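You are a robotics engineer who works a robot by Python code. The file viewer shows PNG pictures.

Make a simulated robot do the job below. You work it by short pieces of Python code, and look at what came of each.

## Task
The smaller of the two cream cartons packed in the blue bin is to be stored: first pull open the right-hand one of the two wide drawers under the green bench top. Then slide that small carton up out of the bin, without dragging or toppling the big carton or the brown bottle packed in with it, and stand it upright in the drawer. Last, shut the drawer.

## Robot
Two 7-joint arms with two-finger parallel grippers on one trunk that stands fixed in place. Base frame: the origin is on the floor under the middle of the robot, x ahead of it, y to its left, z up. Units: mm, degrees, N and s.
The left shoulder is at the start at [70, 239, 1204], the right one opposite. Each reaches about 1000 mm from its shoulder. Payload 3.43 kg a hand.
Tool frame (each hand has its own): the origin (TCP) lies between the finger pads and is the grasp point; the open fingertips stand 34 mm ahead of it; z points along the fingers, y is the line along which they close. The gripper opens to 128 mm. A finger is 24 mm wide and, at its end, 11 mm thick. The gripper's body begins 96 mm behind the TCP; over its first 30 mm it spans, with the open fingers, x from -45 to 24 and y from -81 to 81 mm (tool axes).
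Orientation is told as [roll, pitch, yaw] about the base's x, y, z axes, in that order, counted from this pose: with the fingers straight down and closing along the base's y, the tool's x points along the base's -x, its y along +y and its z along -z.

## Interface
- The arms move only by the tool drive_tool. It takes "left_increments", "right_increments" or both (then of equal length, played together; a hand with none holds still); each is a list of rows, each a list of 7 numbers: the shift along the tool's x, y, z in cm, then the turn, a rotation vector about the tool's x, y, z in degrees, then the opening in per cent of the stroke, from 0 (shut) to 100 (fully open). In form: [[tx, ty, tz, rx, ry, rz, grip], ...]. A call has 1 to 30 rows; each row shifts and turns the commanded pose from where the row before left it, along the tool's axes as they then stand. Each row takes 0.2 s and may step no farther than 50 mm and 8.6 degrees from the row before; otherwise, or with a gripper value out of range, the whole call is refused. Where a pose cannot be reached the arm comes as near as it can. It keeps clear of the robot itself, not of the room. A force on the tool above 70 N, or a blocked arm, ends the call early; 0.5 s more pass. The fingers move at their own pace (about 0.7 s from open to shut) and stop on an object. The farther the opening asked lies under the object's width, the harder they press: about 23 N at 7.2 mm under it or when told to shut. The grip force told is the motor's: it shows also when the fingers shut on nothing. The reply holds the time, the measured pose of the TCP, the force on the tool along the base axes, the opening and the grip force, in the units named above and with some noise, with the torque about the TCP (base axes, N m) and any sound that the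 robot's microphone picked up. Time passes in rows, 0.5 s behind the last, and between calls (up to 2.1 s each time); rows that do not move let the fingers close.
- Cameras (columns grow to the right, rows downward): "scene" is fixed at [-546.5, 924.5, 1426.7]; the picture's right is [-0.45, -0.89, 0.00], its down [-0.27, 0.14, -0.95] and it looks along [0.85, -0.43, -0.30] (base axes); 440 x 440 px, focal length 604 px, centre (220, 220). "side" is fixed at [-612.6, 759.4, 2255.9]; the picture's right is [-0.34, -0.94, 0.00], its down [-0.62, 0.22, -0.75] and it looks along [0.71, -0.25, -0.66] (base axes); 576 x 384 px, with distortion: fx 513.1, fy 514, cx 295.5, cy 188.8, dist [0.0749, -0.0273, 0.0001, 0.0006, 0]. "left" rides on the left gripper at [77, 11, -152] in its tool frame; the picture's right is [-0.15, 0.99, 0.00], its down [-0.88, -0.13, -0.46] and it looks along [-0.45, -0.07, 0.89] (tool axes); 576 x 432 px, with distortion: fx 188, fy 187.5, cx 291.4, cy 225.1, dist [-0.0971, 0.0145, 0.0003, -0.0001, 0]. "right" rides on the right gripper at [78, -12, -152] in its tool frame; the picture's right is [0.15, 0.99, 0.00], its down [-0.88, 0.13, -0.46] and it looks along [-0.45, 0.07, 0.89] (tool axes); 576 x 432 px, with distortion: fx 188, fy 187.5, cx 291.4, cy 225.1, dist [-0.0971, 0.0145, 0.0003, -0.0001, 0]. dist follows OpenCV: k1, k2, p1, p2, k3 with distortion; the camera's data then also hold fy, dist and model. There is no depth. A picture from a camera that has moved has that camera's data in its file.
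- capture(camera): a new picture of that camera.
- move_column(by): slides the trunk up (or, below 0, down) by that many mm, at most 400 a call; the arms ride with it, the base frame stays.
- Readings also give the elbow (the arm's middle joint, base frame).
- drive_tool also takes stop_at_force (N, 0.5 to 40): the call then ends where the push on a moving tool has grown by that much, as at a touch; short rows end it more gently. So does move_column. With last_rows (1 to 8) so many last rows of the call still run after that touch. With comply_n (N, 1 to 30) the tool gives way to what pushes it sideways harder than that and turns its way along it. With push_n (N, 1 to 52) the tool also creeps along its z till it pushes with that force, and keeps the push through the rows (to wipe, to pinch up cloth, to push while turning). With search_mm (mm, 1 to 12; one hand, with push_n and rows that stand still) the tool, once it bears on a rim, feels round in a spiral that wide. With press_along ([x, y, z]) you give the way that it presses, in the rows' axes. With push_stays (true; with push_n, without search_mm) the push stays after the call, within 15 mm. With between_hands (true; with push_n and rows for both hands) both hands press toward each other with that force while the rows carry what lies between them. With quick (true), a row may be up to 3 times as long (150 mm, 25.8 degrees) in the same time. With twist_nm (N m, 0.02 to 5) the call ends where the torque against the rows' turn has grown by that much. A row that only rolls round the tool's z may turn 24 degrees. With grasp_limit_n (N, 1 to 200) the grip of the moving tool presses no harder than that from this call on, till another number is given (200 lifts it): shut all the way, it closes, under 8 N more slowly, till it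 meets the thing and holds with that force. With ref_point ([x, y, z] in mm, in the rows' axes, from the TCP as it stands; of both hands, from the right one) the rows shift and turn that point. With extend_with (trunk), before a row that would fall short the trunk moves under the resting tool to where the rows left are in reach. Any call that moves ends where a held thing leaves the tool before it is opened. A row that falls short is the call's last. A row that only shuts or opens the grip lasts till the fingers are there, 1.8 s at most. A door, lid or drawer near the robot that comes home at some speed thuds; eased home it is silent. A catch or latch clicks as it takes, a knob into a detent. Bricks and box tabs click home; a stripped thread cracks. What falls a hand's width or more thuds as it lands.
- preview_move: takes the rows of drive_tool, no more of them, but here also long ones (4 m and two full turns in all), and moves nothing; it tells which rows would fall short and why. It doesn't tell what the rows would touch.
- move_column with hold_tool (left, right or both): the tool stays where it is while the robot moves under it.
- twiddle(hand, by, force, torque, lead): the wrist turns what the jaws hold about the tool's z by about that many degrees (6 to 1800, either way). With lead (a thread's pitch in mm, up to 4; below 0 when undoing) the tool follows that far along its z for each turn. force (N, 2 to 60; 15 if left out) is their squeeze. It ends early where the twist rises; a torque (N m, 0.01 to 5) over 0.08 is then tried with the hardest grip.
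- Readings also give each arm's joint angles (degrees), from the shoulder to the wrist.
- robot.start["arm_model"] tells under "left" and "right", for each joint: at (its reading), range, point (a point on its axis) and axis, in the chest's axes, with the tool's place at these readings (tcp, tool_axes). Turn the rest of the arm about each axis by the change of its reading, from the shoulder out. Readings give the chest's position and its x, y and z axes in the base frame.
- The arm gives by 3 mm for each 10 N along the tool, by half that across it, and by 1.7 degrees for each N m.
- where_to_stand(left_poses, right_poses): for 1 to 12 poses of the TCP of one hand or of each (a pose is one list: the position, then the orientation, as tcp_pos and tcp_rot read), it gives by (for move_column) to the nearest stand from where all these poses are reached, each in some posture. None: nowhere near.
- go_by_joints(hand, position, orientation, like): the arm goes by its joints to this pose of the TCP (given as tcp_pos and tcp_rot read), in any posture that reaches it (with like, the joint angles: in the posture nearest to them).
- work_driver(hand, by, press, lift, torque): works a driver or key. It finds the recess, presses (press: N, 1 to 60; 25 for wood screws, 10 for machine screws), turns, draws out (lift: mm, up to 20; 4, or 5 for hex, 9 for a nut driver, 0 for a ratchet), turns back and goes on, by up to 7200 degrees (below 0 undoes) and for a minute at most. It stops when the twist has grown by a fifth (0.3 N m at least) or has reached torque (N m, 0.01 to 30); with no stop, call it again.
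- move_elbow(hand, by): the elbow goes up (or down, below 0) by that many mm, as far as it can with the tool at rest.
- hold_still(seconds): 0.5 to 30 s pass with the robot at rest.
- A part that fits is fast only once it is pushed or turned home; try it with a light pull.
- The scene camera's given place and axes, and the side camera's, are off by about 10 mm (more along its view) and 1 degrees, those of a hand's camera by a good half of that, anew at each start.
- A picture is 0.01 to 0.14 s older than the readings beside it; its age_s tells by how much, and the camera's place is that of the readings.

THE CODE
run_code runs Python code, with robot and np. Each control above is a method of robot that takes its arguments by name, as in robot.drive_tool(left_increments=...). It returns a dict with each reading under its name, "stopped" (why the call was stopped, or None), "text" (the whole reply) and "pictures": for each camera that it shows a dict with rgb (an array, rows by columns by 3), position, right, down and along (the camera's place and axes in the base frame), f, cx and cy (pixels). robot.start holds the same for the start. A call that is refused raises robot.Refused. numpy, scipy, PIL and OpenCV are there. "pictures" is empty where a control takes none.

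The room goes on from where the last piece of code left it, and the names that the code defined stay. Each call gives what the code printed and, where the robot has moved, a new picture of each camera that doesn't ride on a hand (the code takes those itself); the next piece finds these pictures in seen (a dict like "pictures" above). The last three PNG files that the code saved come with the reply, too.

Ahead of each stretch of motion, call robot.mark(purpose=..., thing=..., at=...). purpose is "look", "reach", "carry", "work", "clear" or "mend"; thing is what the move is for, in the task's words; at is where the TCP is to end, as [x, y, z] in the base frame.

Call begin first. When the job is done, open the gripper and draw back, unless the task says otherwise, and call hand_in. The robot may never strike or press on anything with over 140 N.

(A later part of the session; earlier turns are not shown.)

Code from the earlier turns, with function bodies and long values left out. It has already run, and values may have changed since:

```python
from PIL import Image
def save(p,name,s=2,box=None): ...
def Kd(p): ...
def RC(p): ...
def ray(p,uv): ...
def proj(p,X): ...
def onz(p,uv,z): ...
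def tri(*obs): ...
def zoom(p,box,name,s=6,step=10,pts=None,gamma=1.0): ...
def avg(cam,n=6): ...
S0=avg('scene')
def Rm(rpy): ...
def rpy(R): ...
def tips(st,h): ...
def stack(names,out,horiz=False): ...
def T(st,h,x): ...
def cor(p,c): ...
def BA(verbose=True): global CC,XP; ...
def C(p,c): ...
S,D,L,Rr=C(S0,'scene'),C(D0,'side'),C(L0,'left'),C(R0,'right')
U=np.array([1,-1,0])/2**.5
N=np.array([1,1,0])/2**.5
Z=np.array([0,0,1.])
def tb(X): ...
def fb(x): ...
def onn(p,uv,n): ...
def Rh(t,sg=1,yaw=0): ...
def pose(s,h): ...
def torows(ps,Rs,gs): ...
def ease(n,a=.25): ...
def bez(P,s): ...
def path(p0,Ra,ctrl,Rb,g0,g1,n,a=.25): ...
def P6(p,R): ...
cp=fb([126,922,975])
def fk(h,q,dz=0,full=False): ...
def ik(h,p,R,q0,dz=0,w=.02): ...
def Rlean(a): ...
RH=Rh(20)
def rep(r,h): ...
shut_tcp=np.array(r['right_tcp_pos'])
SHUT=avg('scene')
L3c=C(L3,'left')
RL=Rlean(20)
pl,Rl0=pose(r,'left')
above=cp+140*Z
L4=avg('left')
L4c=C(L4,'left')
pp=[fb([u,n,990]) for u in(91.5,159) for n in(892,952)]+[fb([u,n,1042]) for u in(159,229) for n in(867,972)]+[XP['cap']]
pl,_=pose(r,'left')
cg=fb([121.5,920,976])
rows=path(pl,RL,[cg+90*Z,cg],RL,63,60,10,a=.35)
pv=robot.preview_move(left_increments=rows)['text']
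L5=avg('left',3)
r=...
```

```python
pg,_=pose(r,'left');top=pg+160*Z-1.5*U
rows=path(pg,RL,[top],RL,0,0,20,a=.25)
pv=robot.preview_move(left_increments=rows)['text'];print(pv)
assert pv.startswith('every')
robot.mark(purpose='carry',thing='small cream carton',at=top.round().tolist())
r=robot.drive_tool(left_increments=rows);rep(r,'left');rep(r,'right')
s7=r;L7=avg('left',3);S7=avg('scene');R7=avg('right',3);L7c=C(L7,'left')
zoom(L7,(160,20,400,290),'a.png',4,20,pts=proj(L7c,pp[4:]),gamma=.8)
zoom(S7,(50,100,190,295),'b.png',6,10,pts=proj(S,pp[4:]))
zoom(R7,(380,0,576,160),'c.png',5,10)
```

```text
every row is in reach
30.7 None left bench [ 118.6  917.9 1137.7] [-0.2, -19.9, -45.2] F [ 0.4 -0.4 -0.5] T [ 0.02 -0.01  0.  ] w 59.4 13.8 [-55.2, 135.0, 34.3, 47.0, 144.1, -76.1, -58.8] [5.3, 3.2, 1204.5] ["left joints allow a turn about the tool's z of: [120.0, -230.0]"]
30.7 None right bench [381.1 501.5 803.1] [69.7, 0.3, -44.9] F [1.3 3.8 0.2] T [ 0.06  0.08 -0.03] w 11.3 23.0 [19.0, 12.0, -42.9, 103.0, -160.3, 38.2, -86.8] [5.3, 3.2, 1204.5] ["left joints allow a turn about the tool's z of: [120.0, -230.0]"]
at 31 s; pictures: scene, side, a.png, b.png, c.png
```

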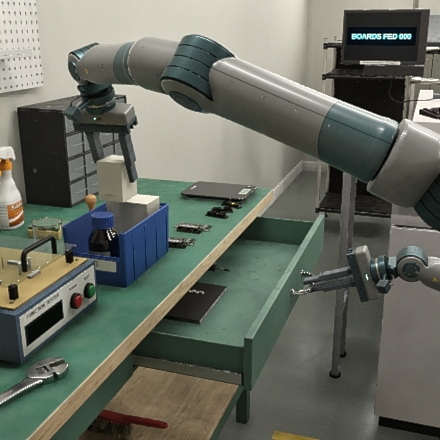

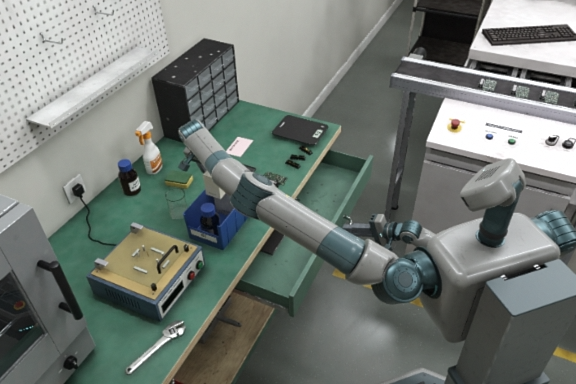

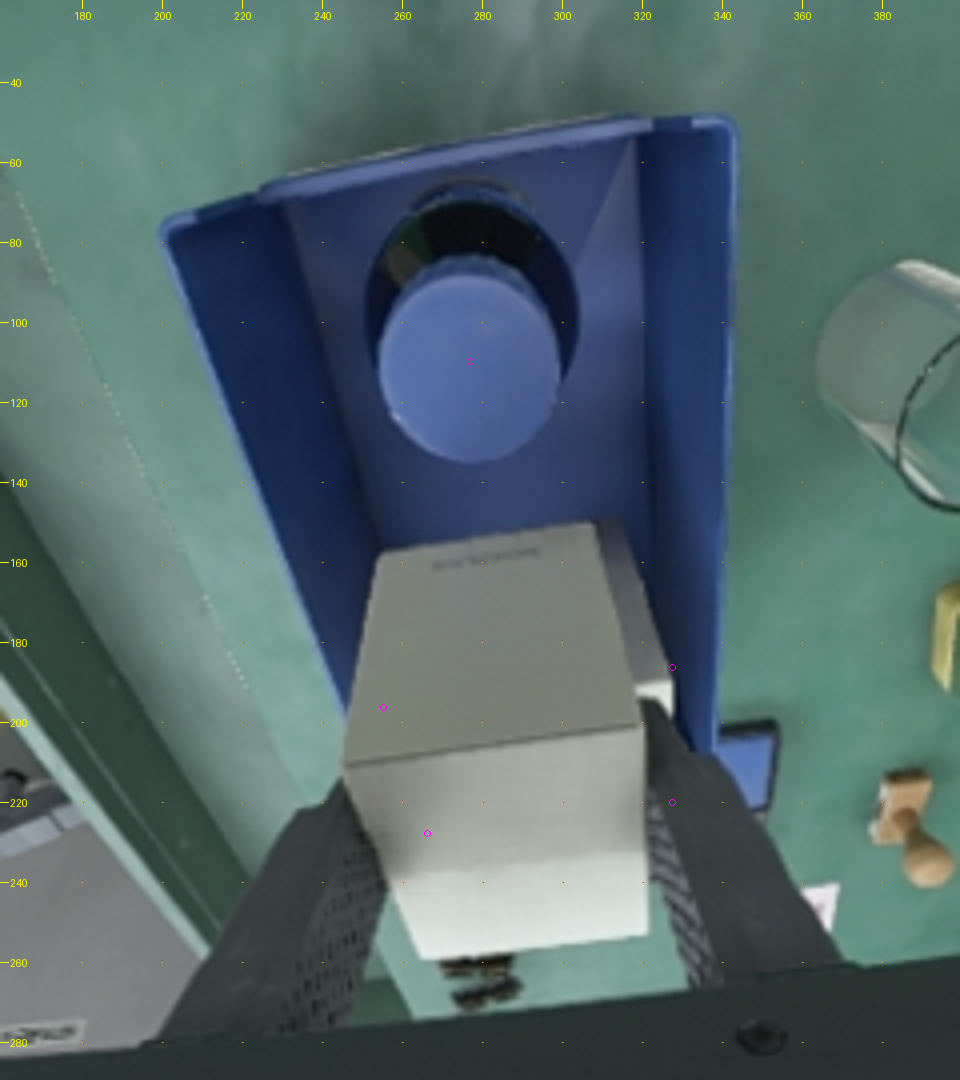

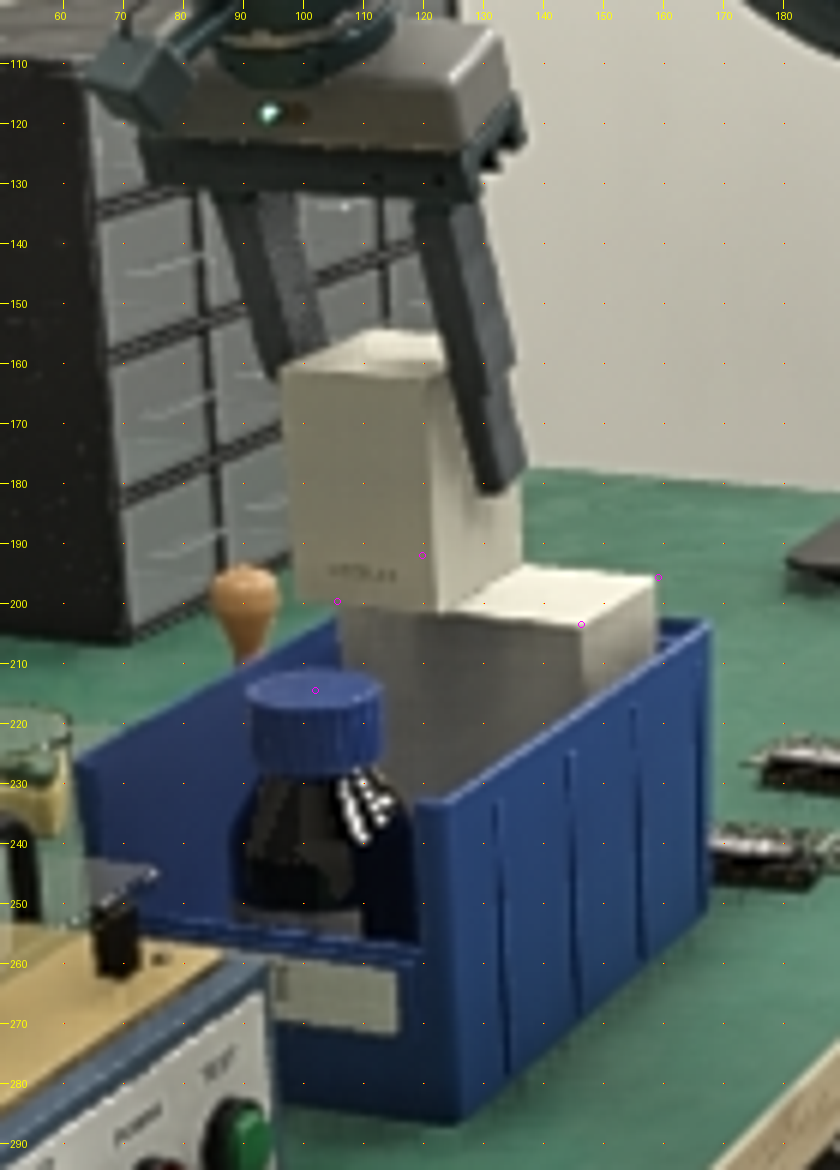

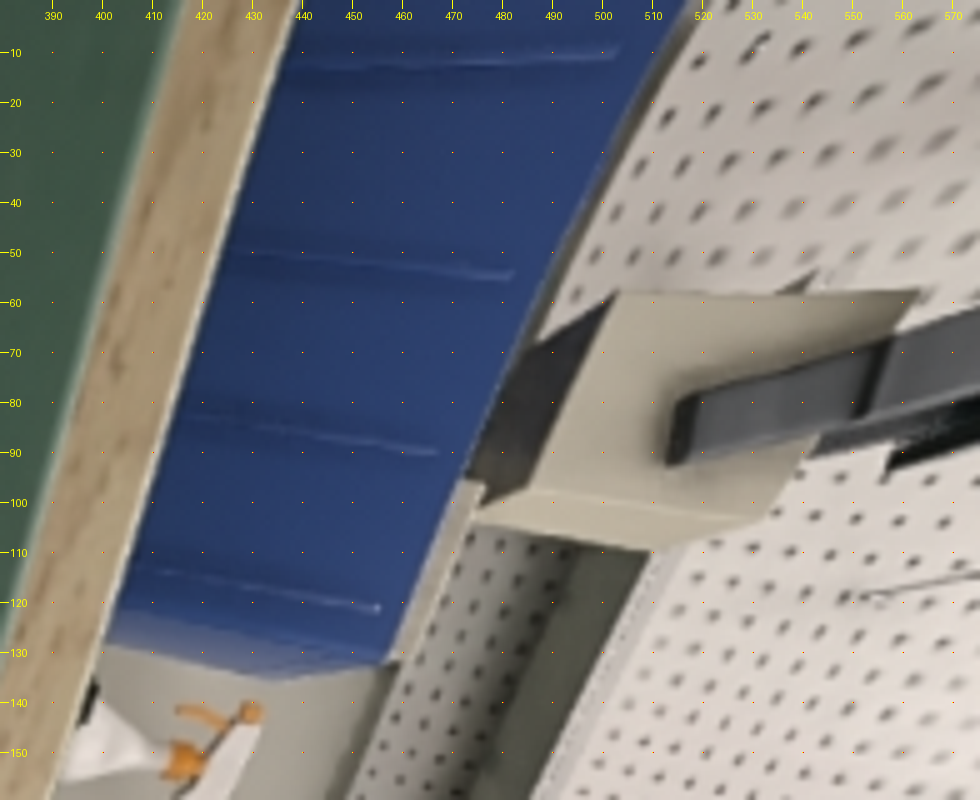

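```python
R7c=C(R7,'right')
for n,o in {'bottom nr':[(S,(122.5,201.5)),(L7c,(254.3,157.5)),(R7c,(502.5,57.7))],'top nr':[(S,(120.7,162.3)),(L7c,(245.7,211)),(R7c,(563.5,57.5))],'bottom fr':[(S,(136.5,193.5)),(R7c,(485.3,97))]}.items():
    X,e=tri(*o);print(n,tb(X),e,tb(X-r['left_tcp_pos']))
p0,_=pose(r,'left');ov=fb([119,655,832])
rows=path(p0,RL,[fb([119,655,1160]),fb([119,655,1140]),ov],RL,0,0,22,a=.3)
pv=robot.preview_move(left_increments=rows+path(ov,RL,[ov-25*Z],RL,0,0,2))['text'];print(pv)
assert pv.startswith('every')
robot.mark(purpose='carry',thing='small cream carton',at=fb([119,655,818]).round().tolist())
r=robot.drive_tool(left_increments=rows);rep(r,'left');rep(r,'right')
L8=avg('left',3);S8=avg('scene',3)
zoom(L8,(0,0,576,432),'a.png',2,40,gamma=.8);zoom(S8,(120,200,335,400),'b.png',5,10,gamma=.7)
```

```text
bottom nr [  89.2  888.8 1064.7] [1.2, 1.5, 1.2] [-29.3 -29.1 -73. ]
top nr [  89.7  889.1 1151.5] [0.3, 0.7, 0.6] [-28.9 -28.8  13.8]
bottom fr [ 157.5  889.7 1065.8] [1.4, 1.4] [ 39.  -28.2 -71.9]
every row is in reach
36.3 None left bench [118.8 656.6 831.7] [0.0, -19.9, -45.0] F [ 0.7  0.1 -2.3] T [0.   0.01 0.02] w 59.4 13.8 [-56.9, 134.0, 9.2, 112.9, 92.1, -11.7, 5.1] [4.9, 2.7, 1204.6] ["left joints allow a turn about the tool's z of: [170.0, -230.0]"]
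36.3 None right bench [381.1 501.3 803.1] [69.7, 0.3, -44.9] F [0.4 3.7 0. ] T [-0.05  0.04 -0.28] w 11.3 23.2 [19.1, 12.0, -43.0, 103.0, -160.2, 38.1, -86.8] [4.9, 2.7, 1204.6] ["left joints allow a turn about the tool's z of: [170.0, -230.0]"]
at 36 s; pictures: scene, side, a.png, b.png
```

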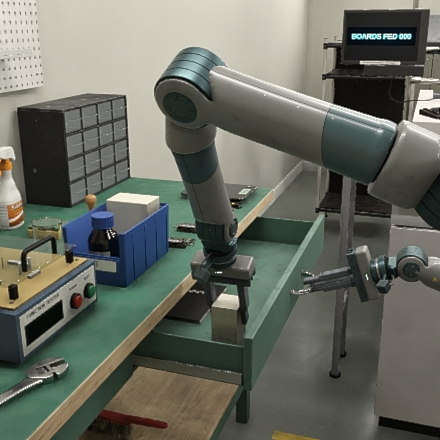

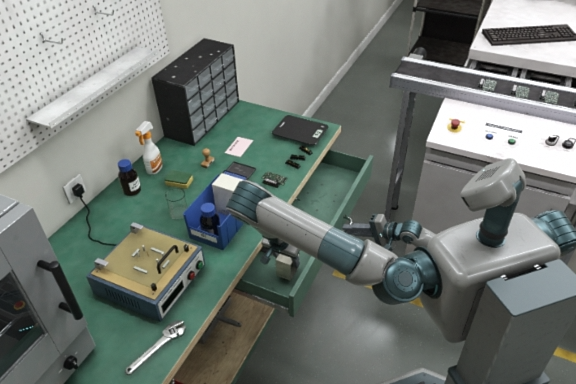

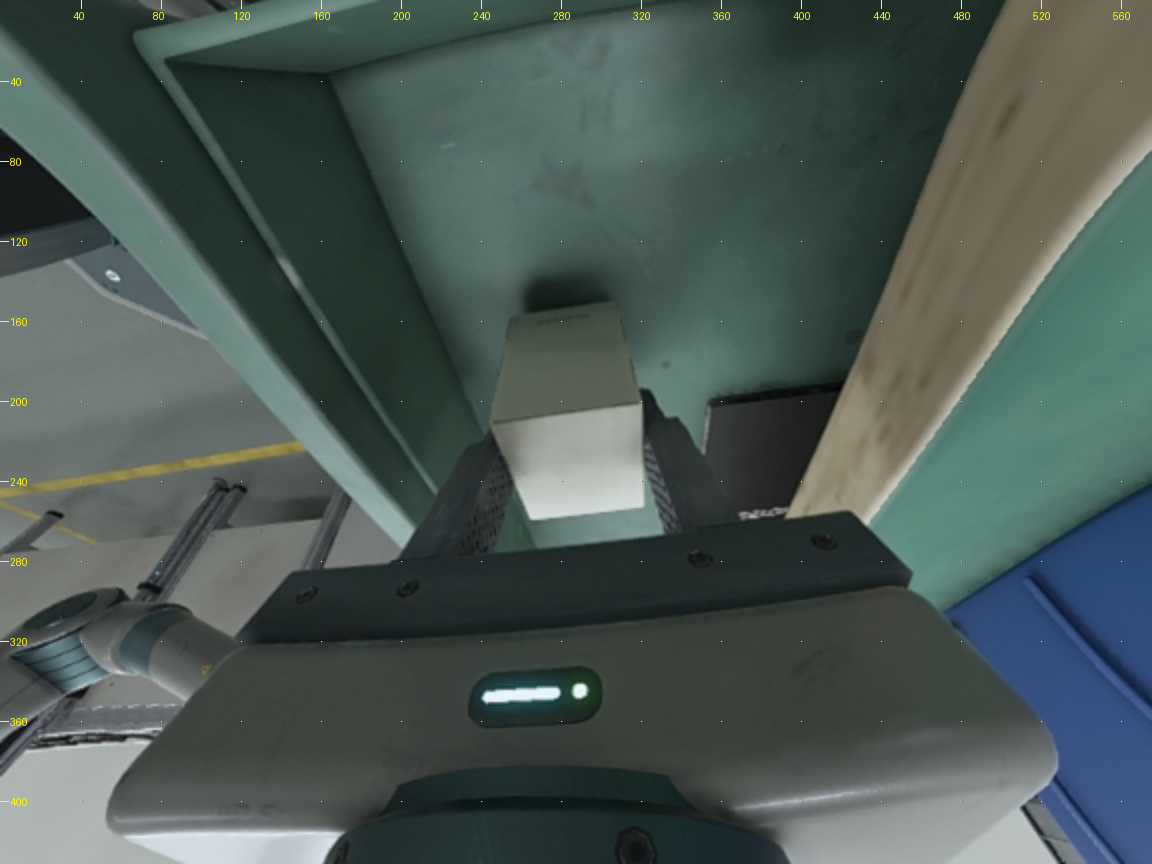

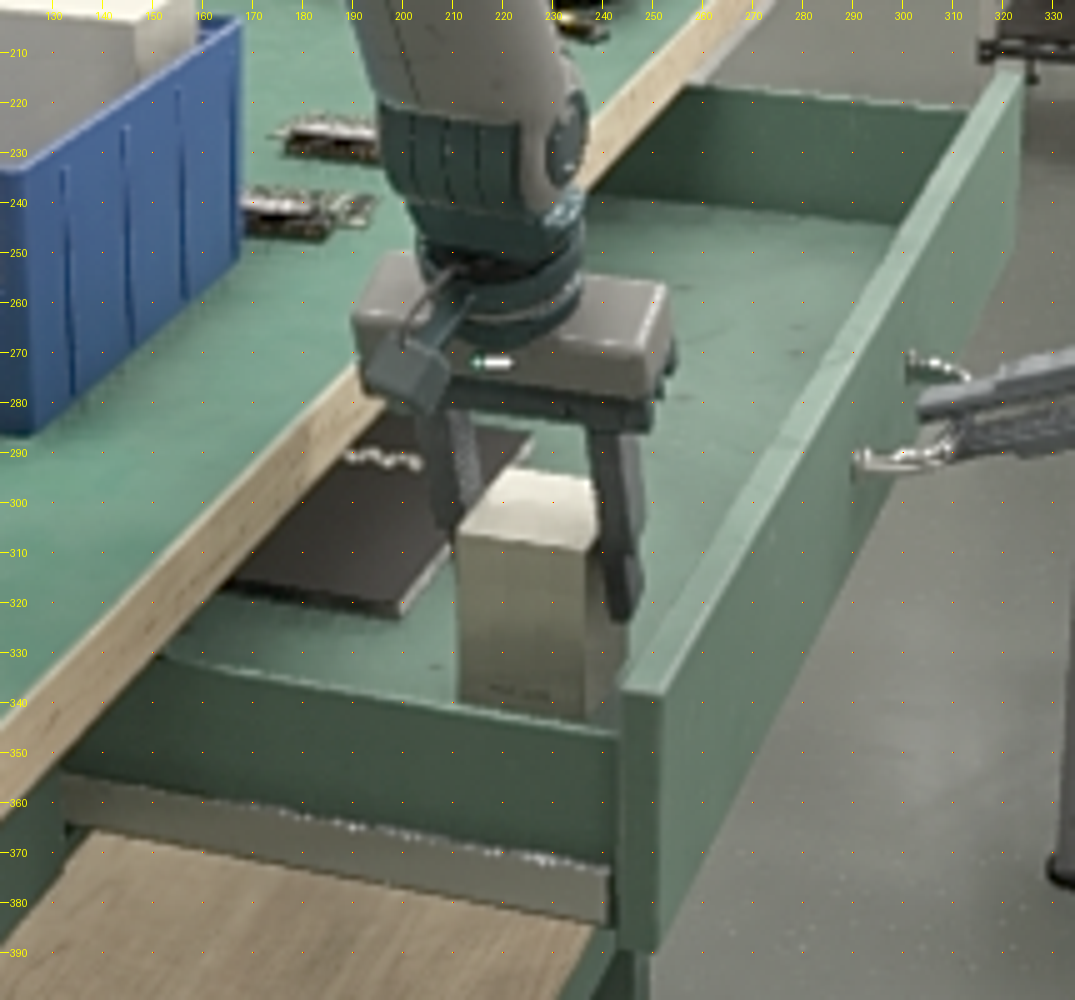

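```python
L8c=C(L8,'left')
print([tb(tri((S,(222,329)),(L3c,(257.6,195.6)))[0]),tb(tri((S,(206.5,333)),(L8c,(332,182)))[0])])
d=RL.T@(-Z*.2)
robot.mark(purpose='carry',thing='small cream carton',at=fb([119,656,817]).round().tolist())
r=robot.drive_tool(left_increments=[[*map(float,d),0,0,0,0]]*11,stop_at_force=3);rep(r,'left');rep(r,'right')
L9=avg('left',3);zoom(L9,(180,90,400,290),'a.png',4,20,gamma=.8)
```

```text
[array([178.7, 691.1, 742. ]), array([142.4, 716.4, 745.7])]
38.5 stopped in row 9 (left hand): the force on the tool changed by as much as was asked; the commanded pose now lies on the row's line, as far along as the tool got left bench [118.1 655.3 818.7] [0.1, -19.9, -44.9] F [-0.1 -0.2 -1.3] T [ 0.04 -0.01  0.01] w 59.4 13.8 [-59.7, 131.8, 12.6, 112.1, 87.5, -13.9, 7.9] [3.6, 2.4, 1203.5] ["left joints allow a turn about the tool's z of: [360.0, -160.0]", "stopped in row 9 (left hand): the force on the tool changed by as much as was asked; the commanded pose now lies on the row's line, as far along as the tool got"]
38.5 stopped in row 9 (left hand): the force on the tool changed by as much as was asked; the commanded pose now lies on the row's line, as far along as the tool got right bench [381.1 501.3 803.1] [69.7, 0.3, -44.9] F [1.3 0.4 1. ] T [0.09 0.19 0.18] w 11.3 23.1 [19.1, 11.9, -43.0, 102.9, -160.2, 38.1, -86.8] [3.6, 2.4, 1203.5] ["left joints allow a turn about the tool's z of: [360.0, -160.0]", "stopped in row 9 (left hand): the force on the tool changed by as much as was asked; the commanded pose now lies on the row's line, as far along as the tool got"]
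at 38 s; pictures: scene, side, a.png
```

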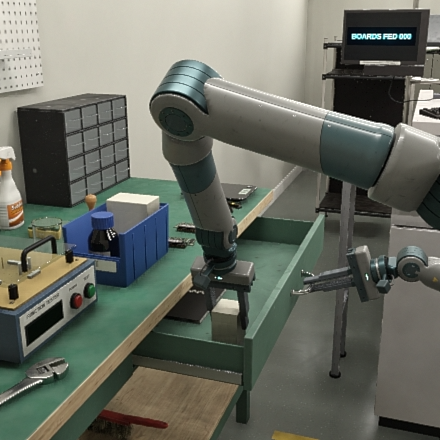

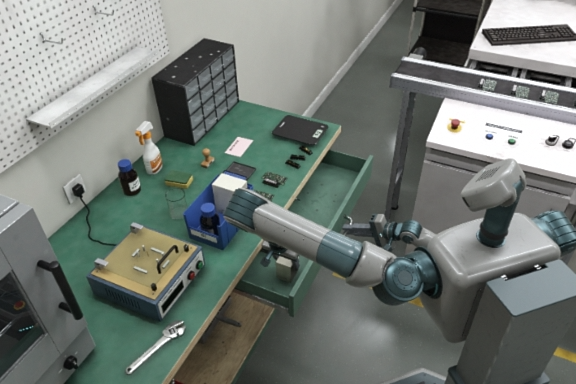

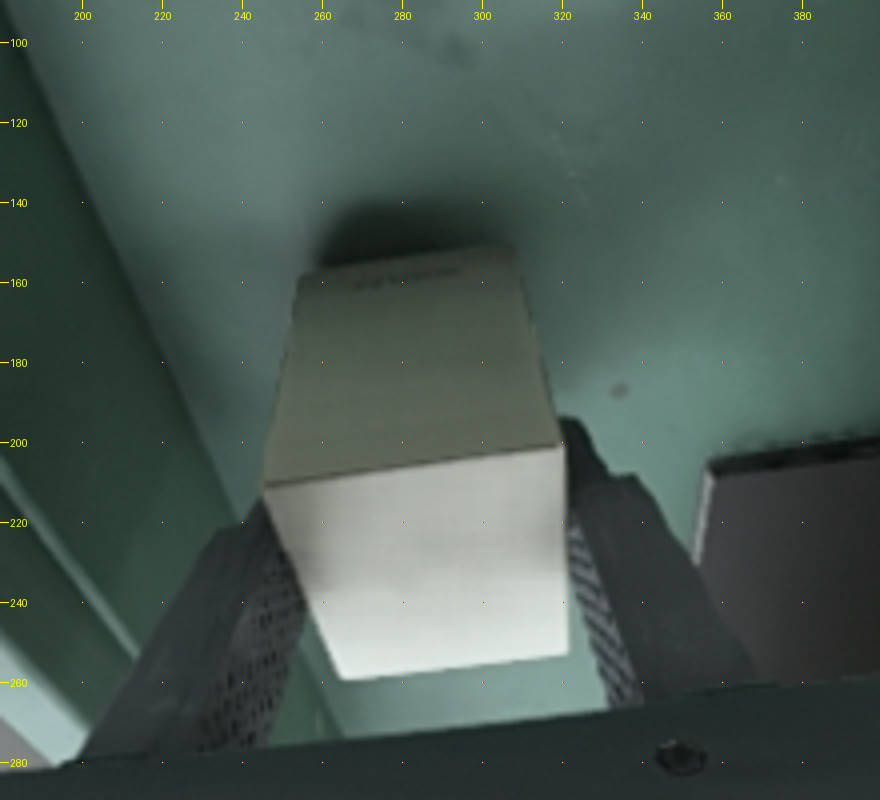

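```python
p0,_=pose(r,'left');out=fb([85,645,1010])
rows=[[0,0,0,0,0,0,63]]+path(p0,RL,[p0+110*Z,out],RL,63,63,9,a=.35)
for i,gv in zip((-4,-3,-2,-1),(72,85,100,100)): rows[i][6]=gv
pv=robot.preview_move(left_increments=rows)['text'];print(pv)
assert pv.startswith('every')
robot.mark(purpose='clear',thing='small cream carton',at=out.round().tolist())
r=robot.drive_tool(left_increments=rows);rep(r,'left');rep(r,'right')
L10=avg('left',3);S10=avg('scene',3)
zoom(L10,(0,0,576,432),'a.png',2,40,gamma=.8);zoom(S10,(120,200,335,400),'b.png',5,10,gamma=.7)
```

```text
every row is in reach
41.9 None left bench [  85.9  644.4 1010.5] [0.1, -20.1, -44.9] F [ 0.1 -0.4  0.2] T [0.02 0.01 0.02] w 127.7 0.1 [-26.3, 121.2, 10.3, 120.9, 110.4, -40.3, -10.9] [3.0, 1.0, 1203.7] ["left joints allow a turn about the tool's z of: [160.0, -230.0]"]
41.9 None right bench [381.1 501.3 803.1] [69.7, 0.3, -44.9] F [-1.6 -1.   1.4] T [0.04 0.15 0.1 ] w 11.3 22.7 [19.2, 12.0, -43.0, 102.8, -160.0, 38.1, -86.8] [3.0, 1.0, 1203.7] ["left joints allow a turn about the tool's z of: [160.0, -230.0]"]
at 42 s; pictures: scene, side, a.png, b.png
```

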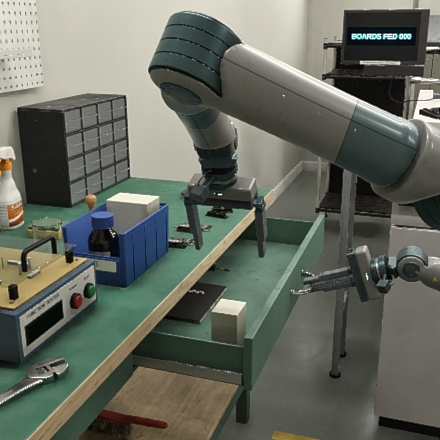

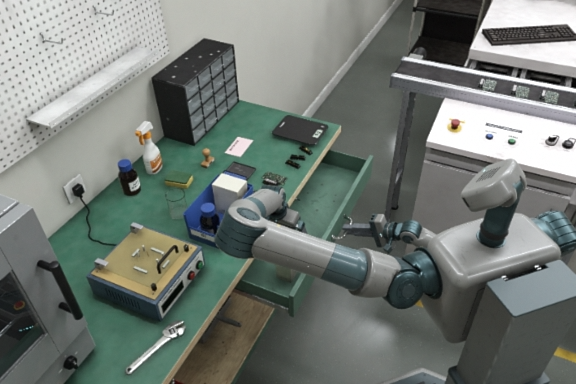

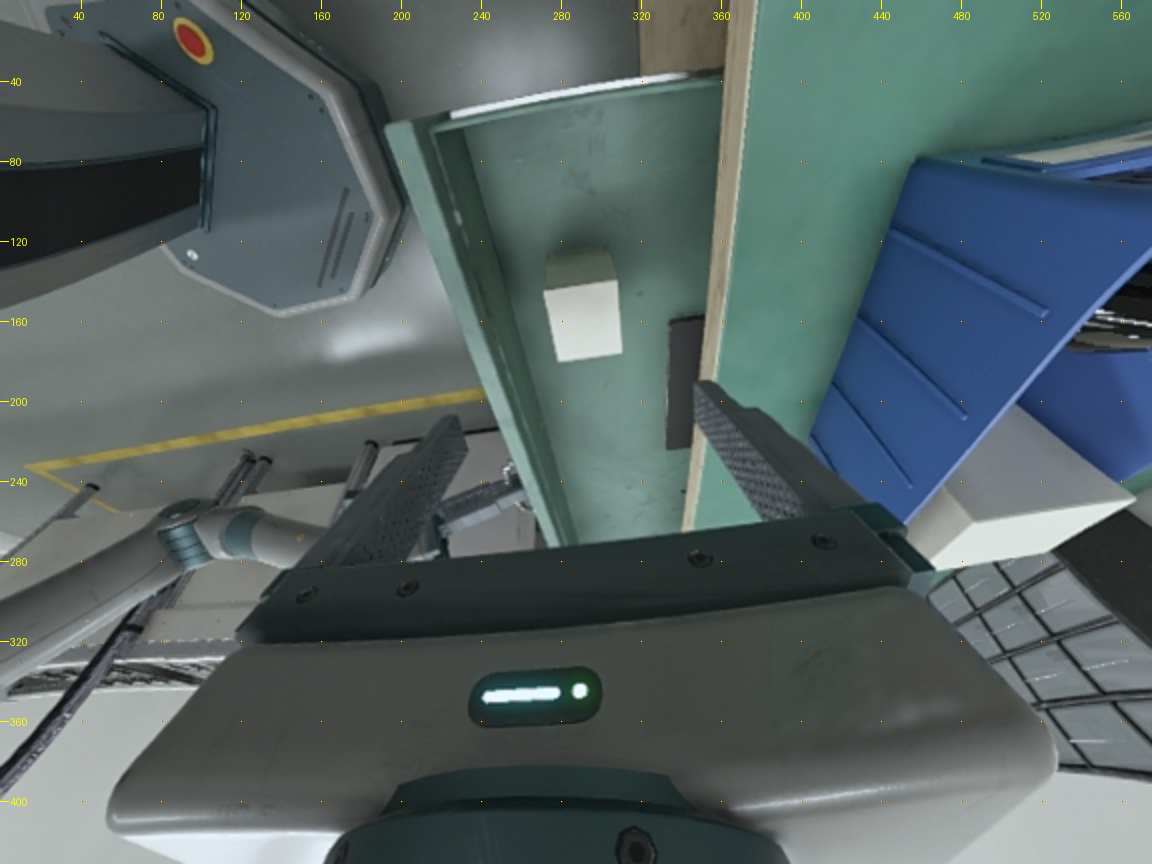

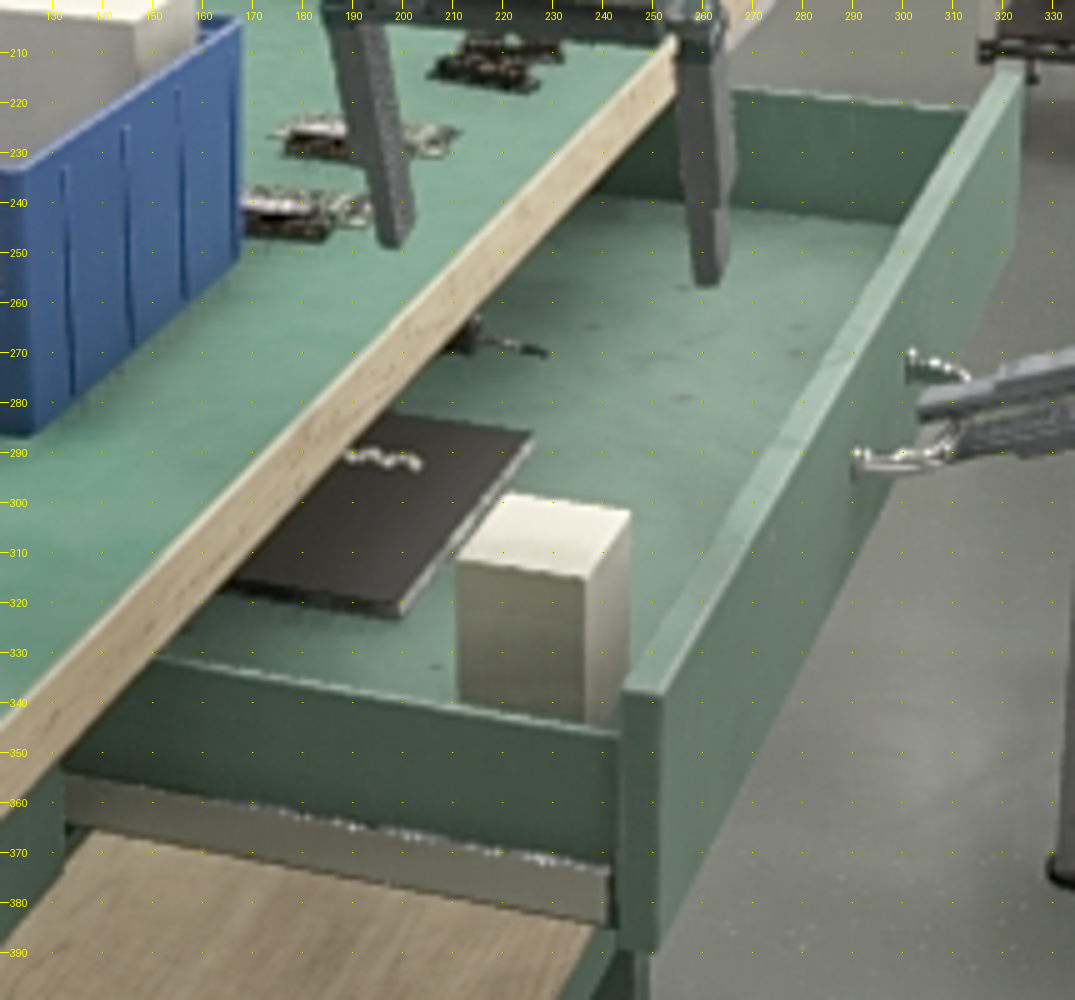

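```python
p0,_=pose(r,'right');dist=(shut_tcp-p0)@N;print(dist)
rows=path(p0,RH,[p0+(dist+6)*N],RH,0,0,28,a=.2)
pv=robot.preview_move(right_increments=rows)['text'];print(pv)
assert pv.startswith('every')
robot.mark(purpose='work',thing='right-hand drawer',at=shut_tcp.round().tolist())
r=robot.drive_tool(right_increments=rows,stop_at_force=18);rep(r,'right');print(tb(shut_tcp))
R11=avg('right',3);S11=avg('scene')
zoom(R11,(150,60,450,330),'a.png',3,20,gamma=.7)
zoom(SHUT,(110,220,270,390),'c1.png',4,10,gamma=.7);zoom(S11,(110,220,270,390),'c2.png',4,10,gamma=.7);stack(['c1.png','c2.png'],'b.png',True)
```

```text
250.59864325251246
every row is in reach
53.3 stopped in row 28 (right hand): the force on the tool changed by as much as was asked; the commanded pose now lies on the row's line, as far along as the tool got right bench [382.1 752.1 804.6] [69.7, 0.6, -44.8] F [ -2.  -10.3   4.3] T [-0.05  0.04 -0.02] w 11.3 23.2 [49.0, -13.2, -53.7, 41.6, -143.7, 14.4, -94.6] [2.2, 2.8, 1203.6] ["right joints allow a turn about the tool's z of: [30.0, -120.0]", 'heard: click', "stopped in row 28 (right hand): the force on the tool changed by as much as was asked; the commanded pose now lies on the row's line, as far along as the tool got"]
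[381.7 751.9 804.3]
at 53 s; pictures: scene, side, a.png, b.png
```

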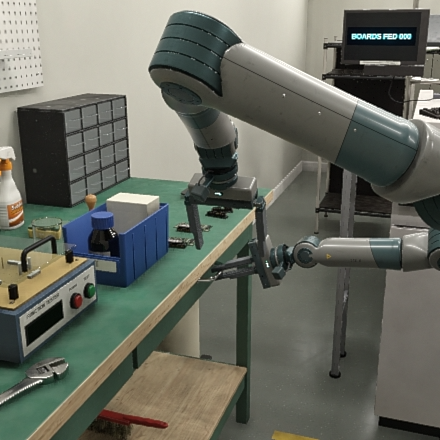

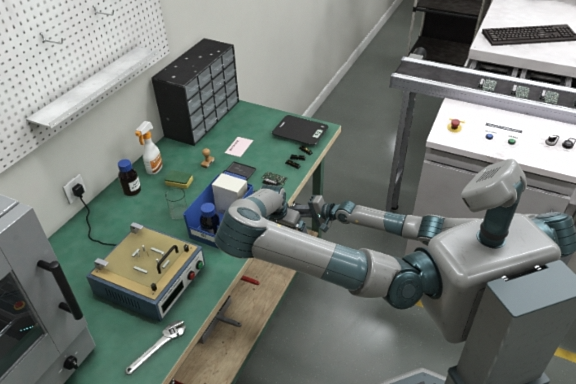

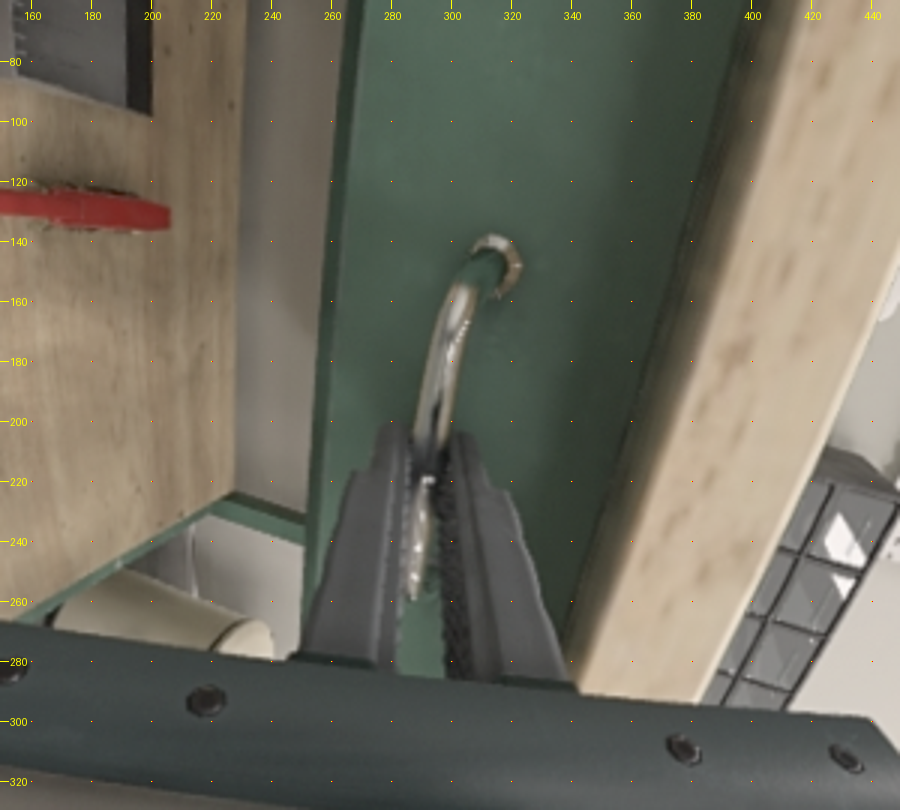

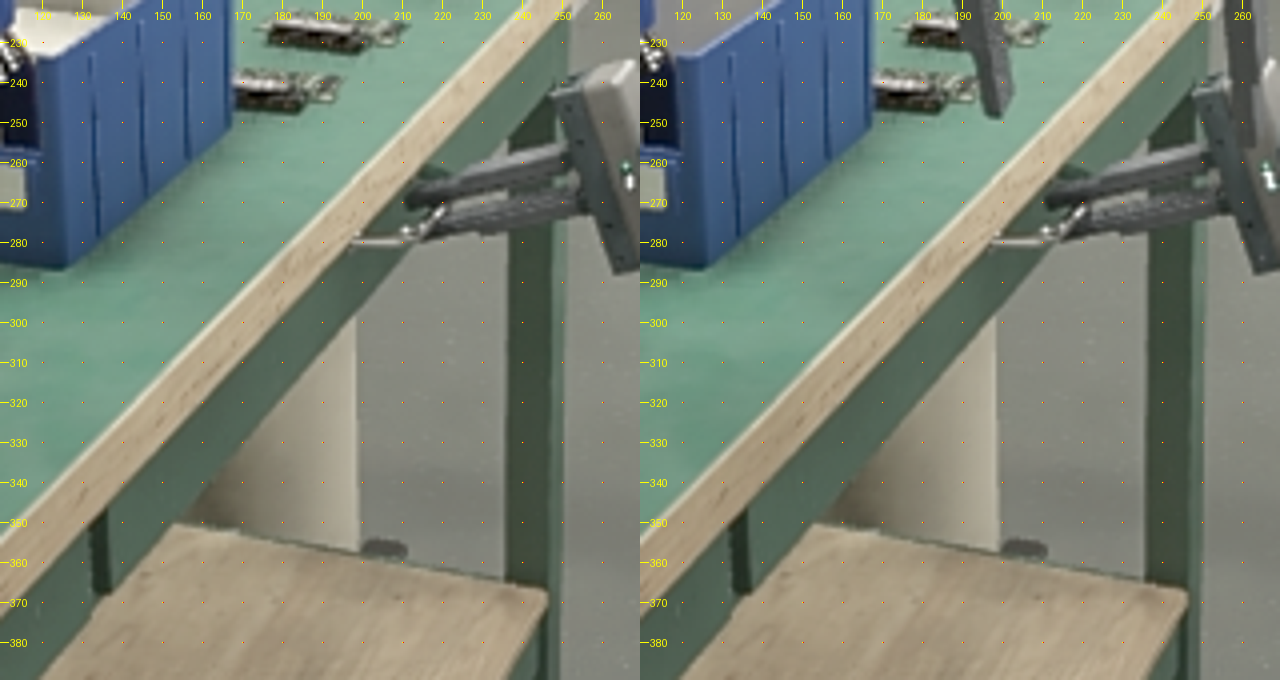

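```python
p0,_=pose(r,'right');back=p0-RH[:,2]*160
rows=[[0,0,0,0,0,0,27]]+path(p0,RH,[back],RH,27,27,8,a=.35)
for i,gv in zip((-3,-2,-1),(50,80,100)): rows[i][6]=gv
pv=robot.preview_move(right_increments=rows)['text'];print(pv)
assert pv.startswith('every')
robot.mark(purpose='clear',thing='handle of the right-hand drawer',at=back.round().tolist())
r=robot.drive_tool(right_increments=rows);rep(r,'right');rep(r,'left')
S12=avg('scene')
zoom(S0,(0,140,270,410),'c1.png',3,20,gamma=.8);zoom(S12,(0,140,270,410),'c2.png',3,20,gamma=.8);stack(['c1.png','c2.png'],'b.png',True)
Image.fromarray(np.clip(np.abs(S12['rgb'].astype(int)-S0['rgb'])*4,0,255).astype(np.uint8)).resize((880,880)).save('a.png')
```

```text
every row is in reach
58.0 None right bench [380.8 603.9 856. ] [70.0, 0.3, -44.9] F [-0.1  0.9  0.4] T [-0.03  0.01  0.  ] w 127.8 0.1 [31.1, 2.8, -44.6, 90.9, -160.1, 40.5, -84.9] [3.6, 2.1, 1205.0] ["right joints allow a turn about the tool's z of: [40.0, -100.0]"]
58.0 None left bench [  86.9  645.2 1011.8] [-0.1, -20.2, -44.9] F [-0.9 -0.6  0.2] T [-0.01  0.04  0.01] w 127.7 0.0 [-26.1, 121.1, 10.2, 121.1, 110.3, -40.4, -10.7] [3.6, 2.1, 1205.0] ["right joints allow a turn about the tool's z of: [40.0, -100.0]"]
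at 58 s; pictures: scene, side, b.png, a.png
```

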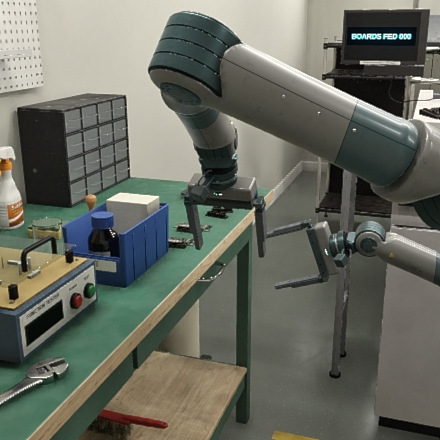

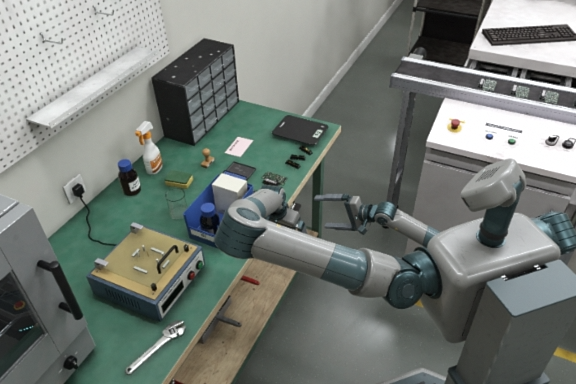

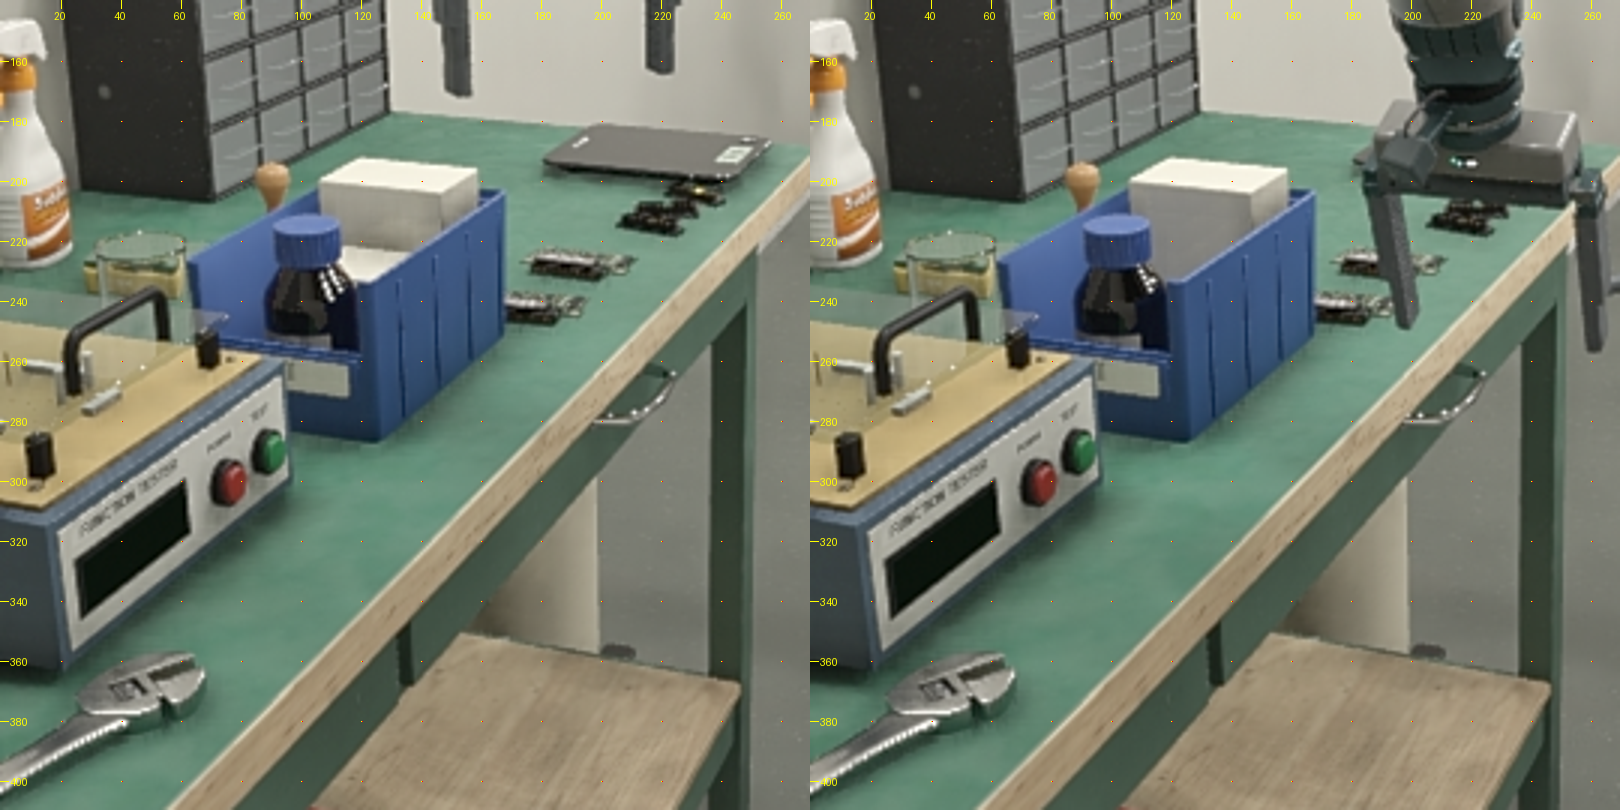

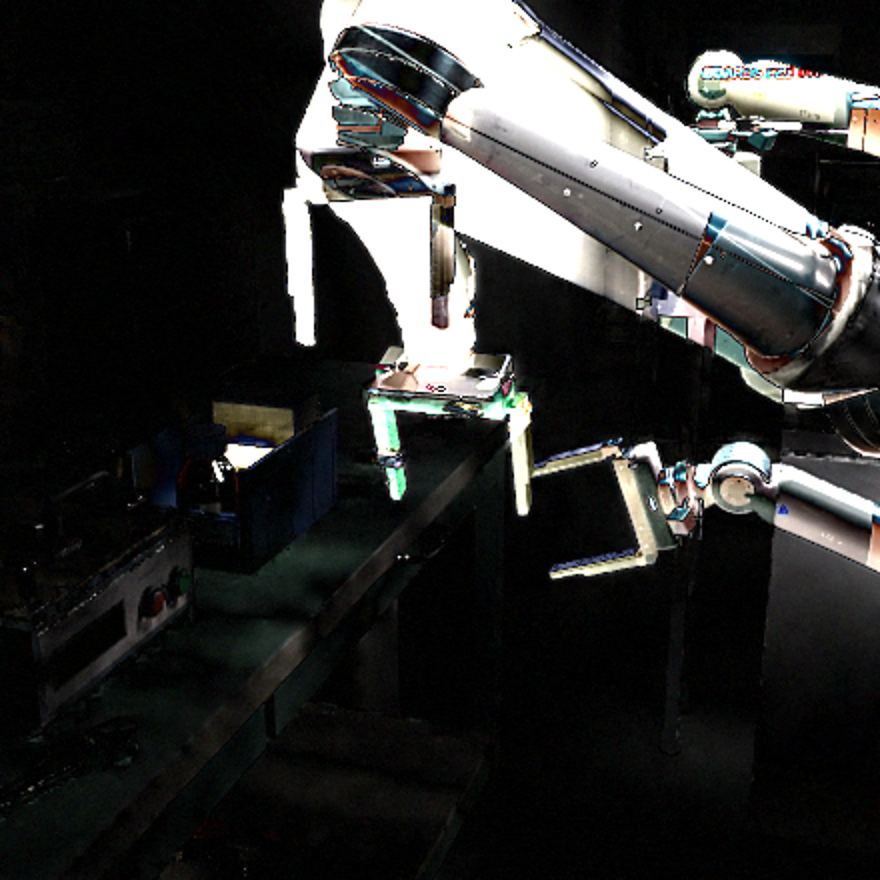

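Request:
hand_in()

```text
Handed in.
```

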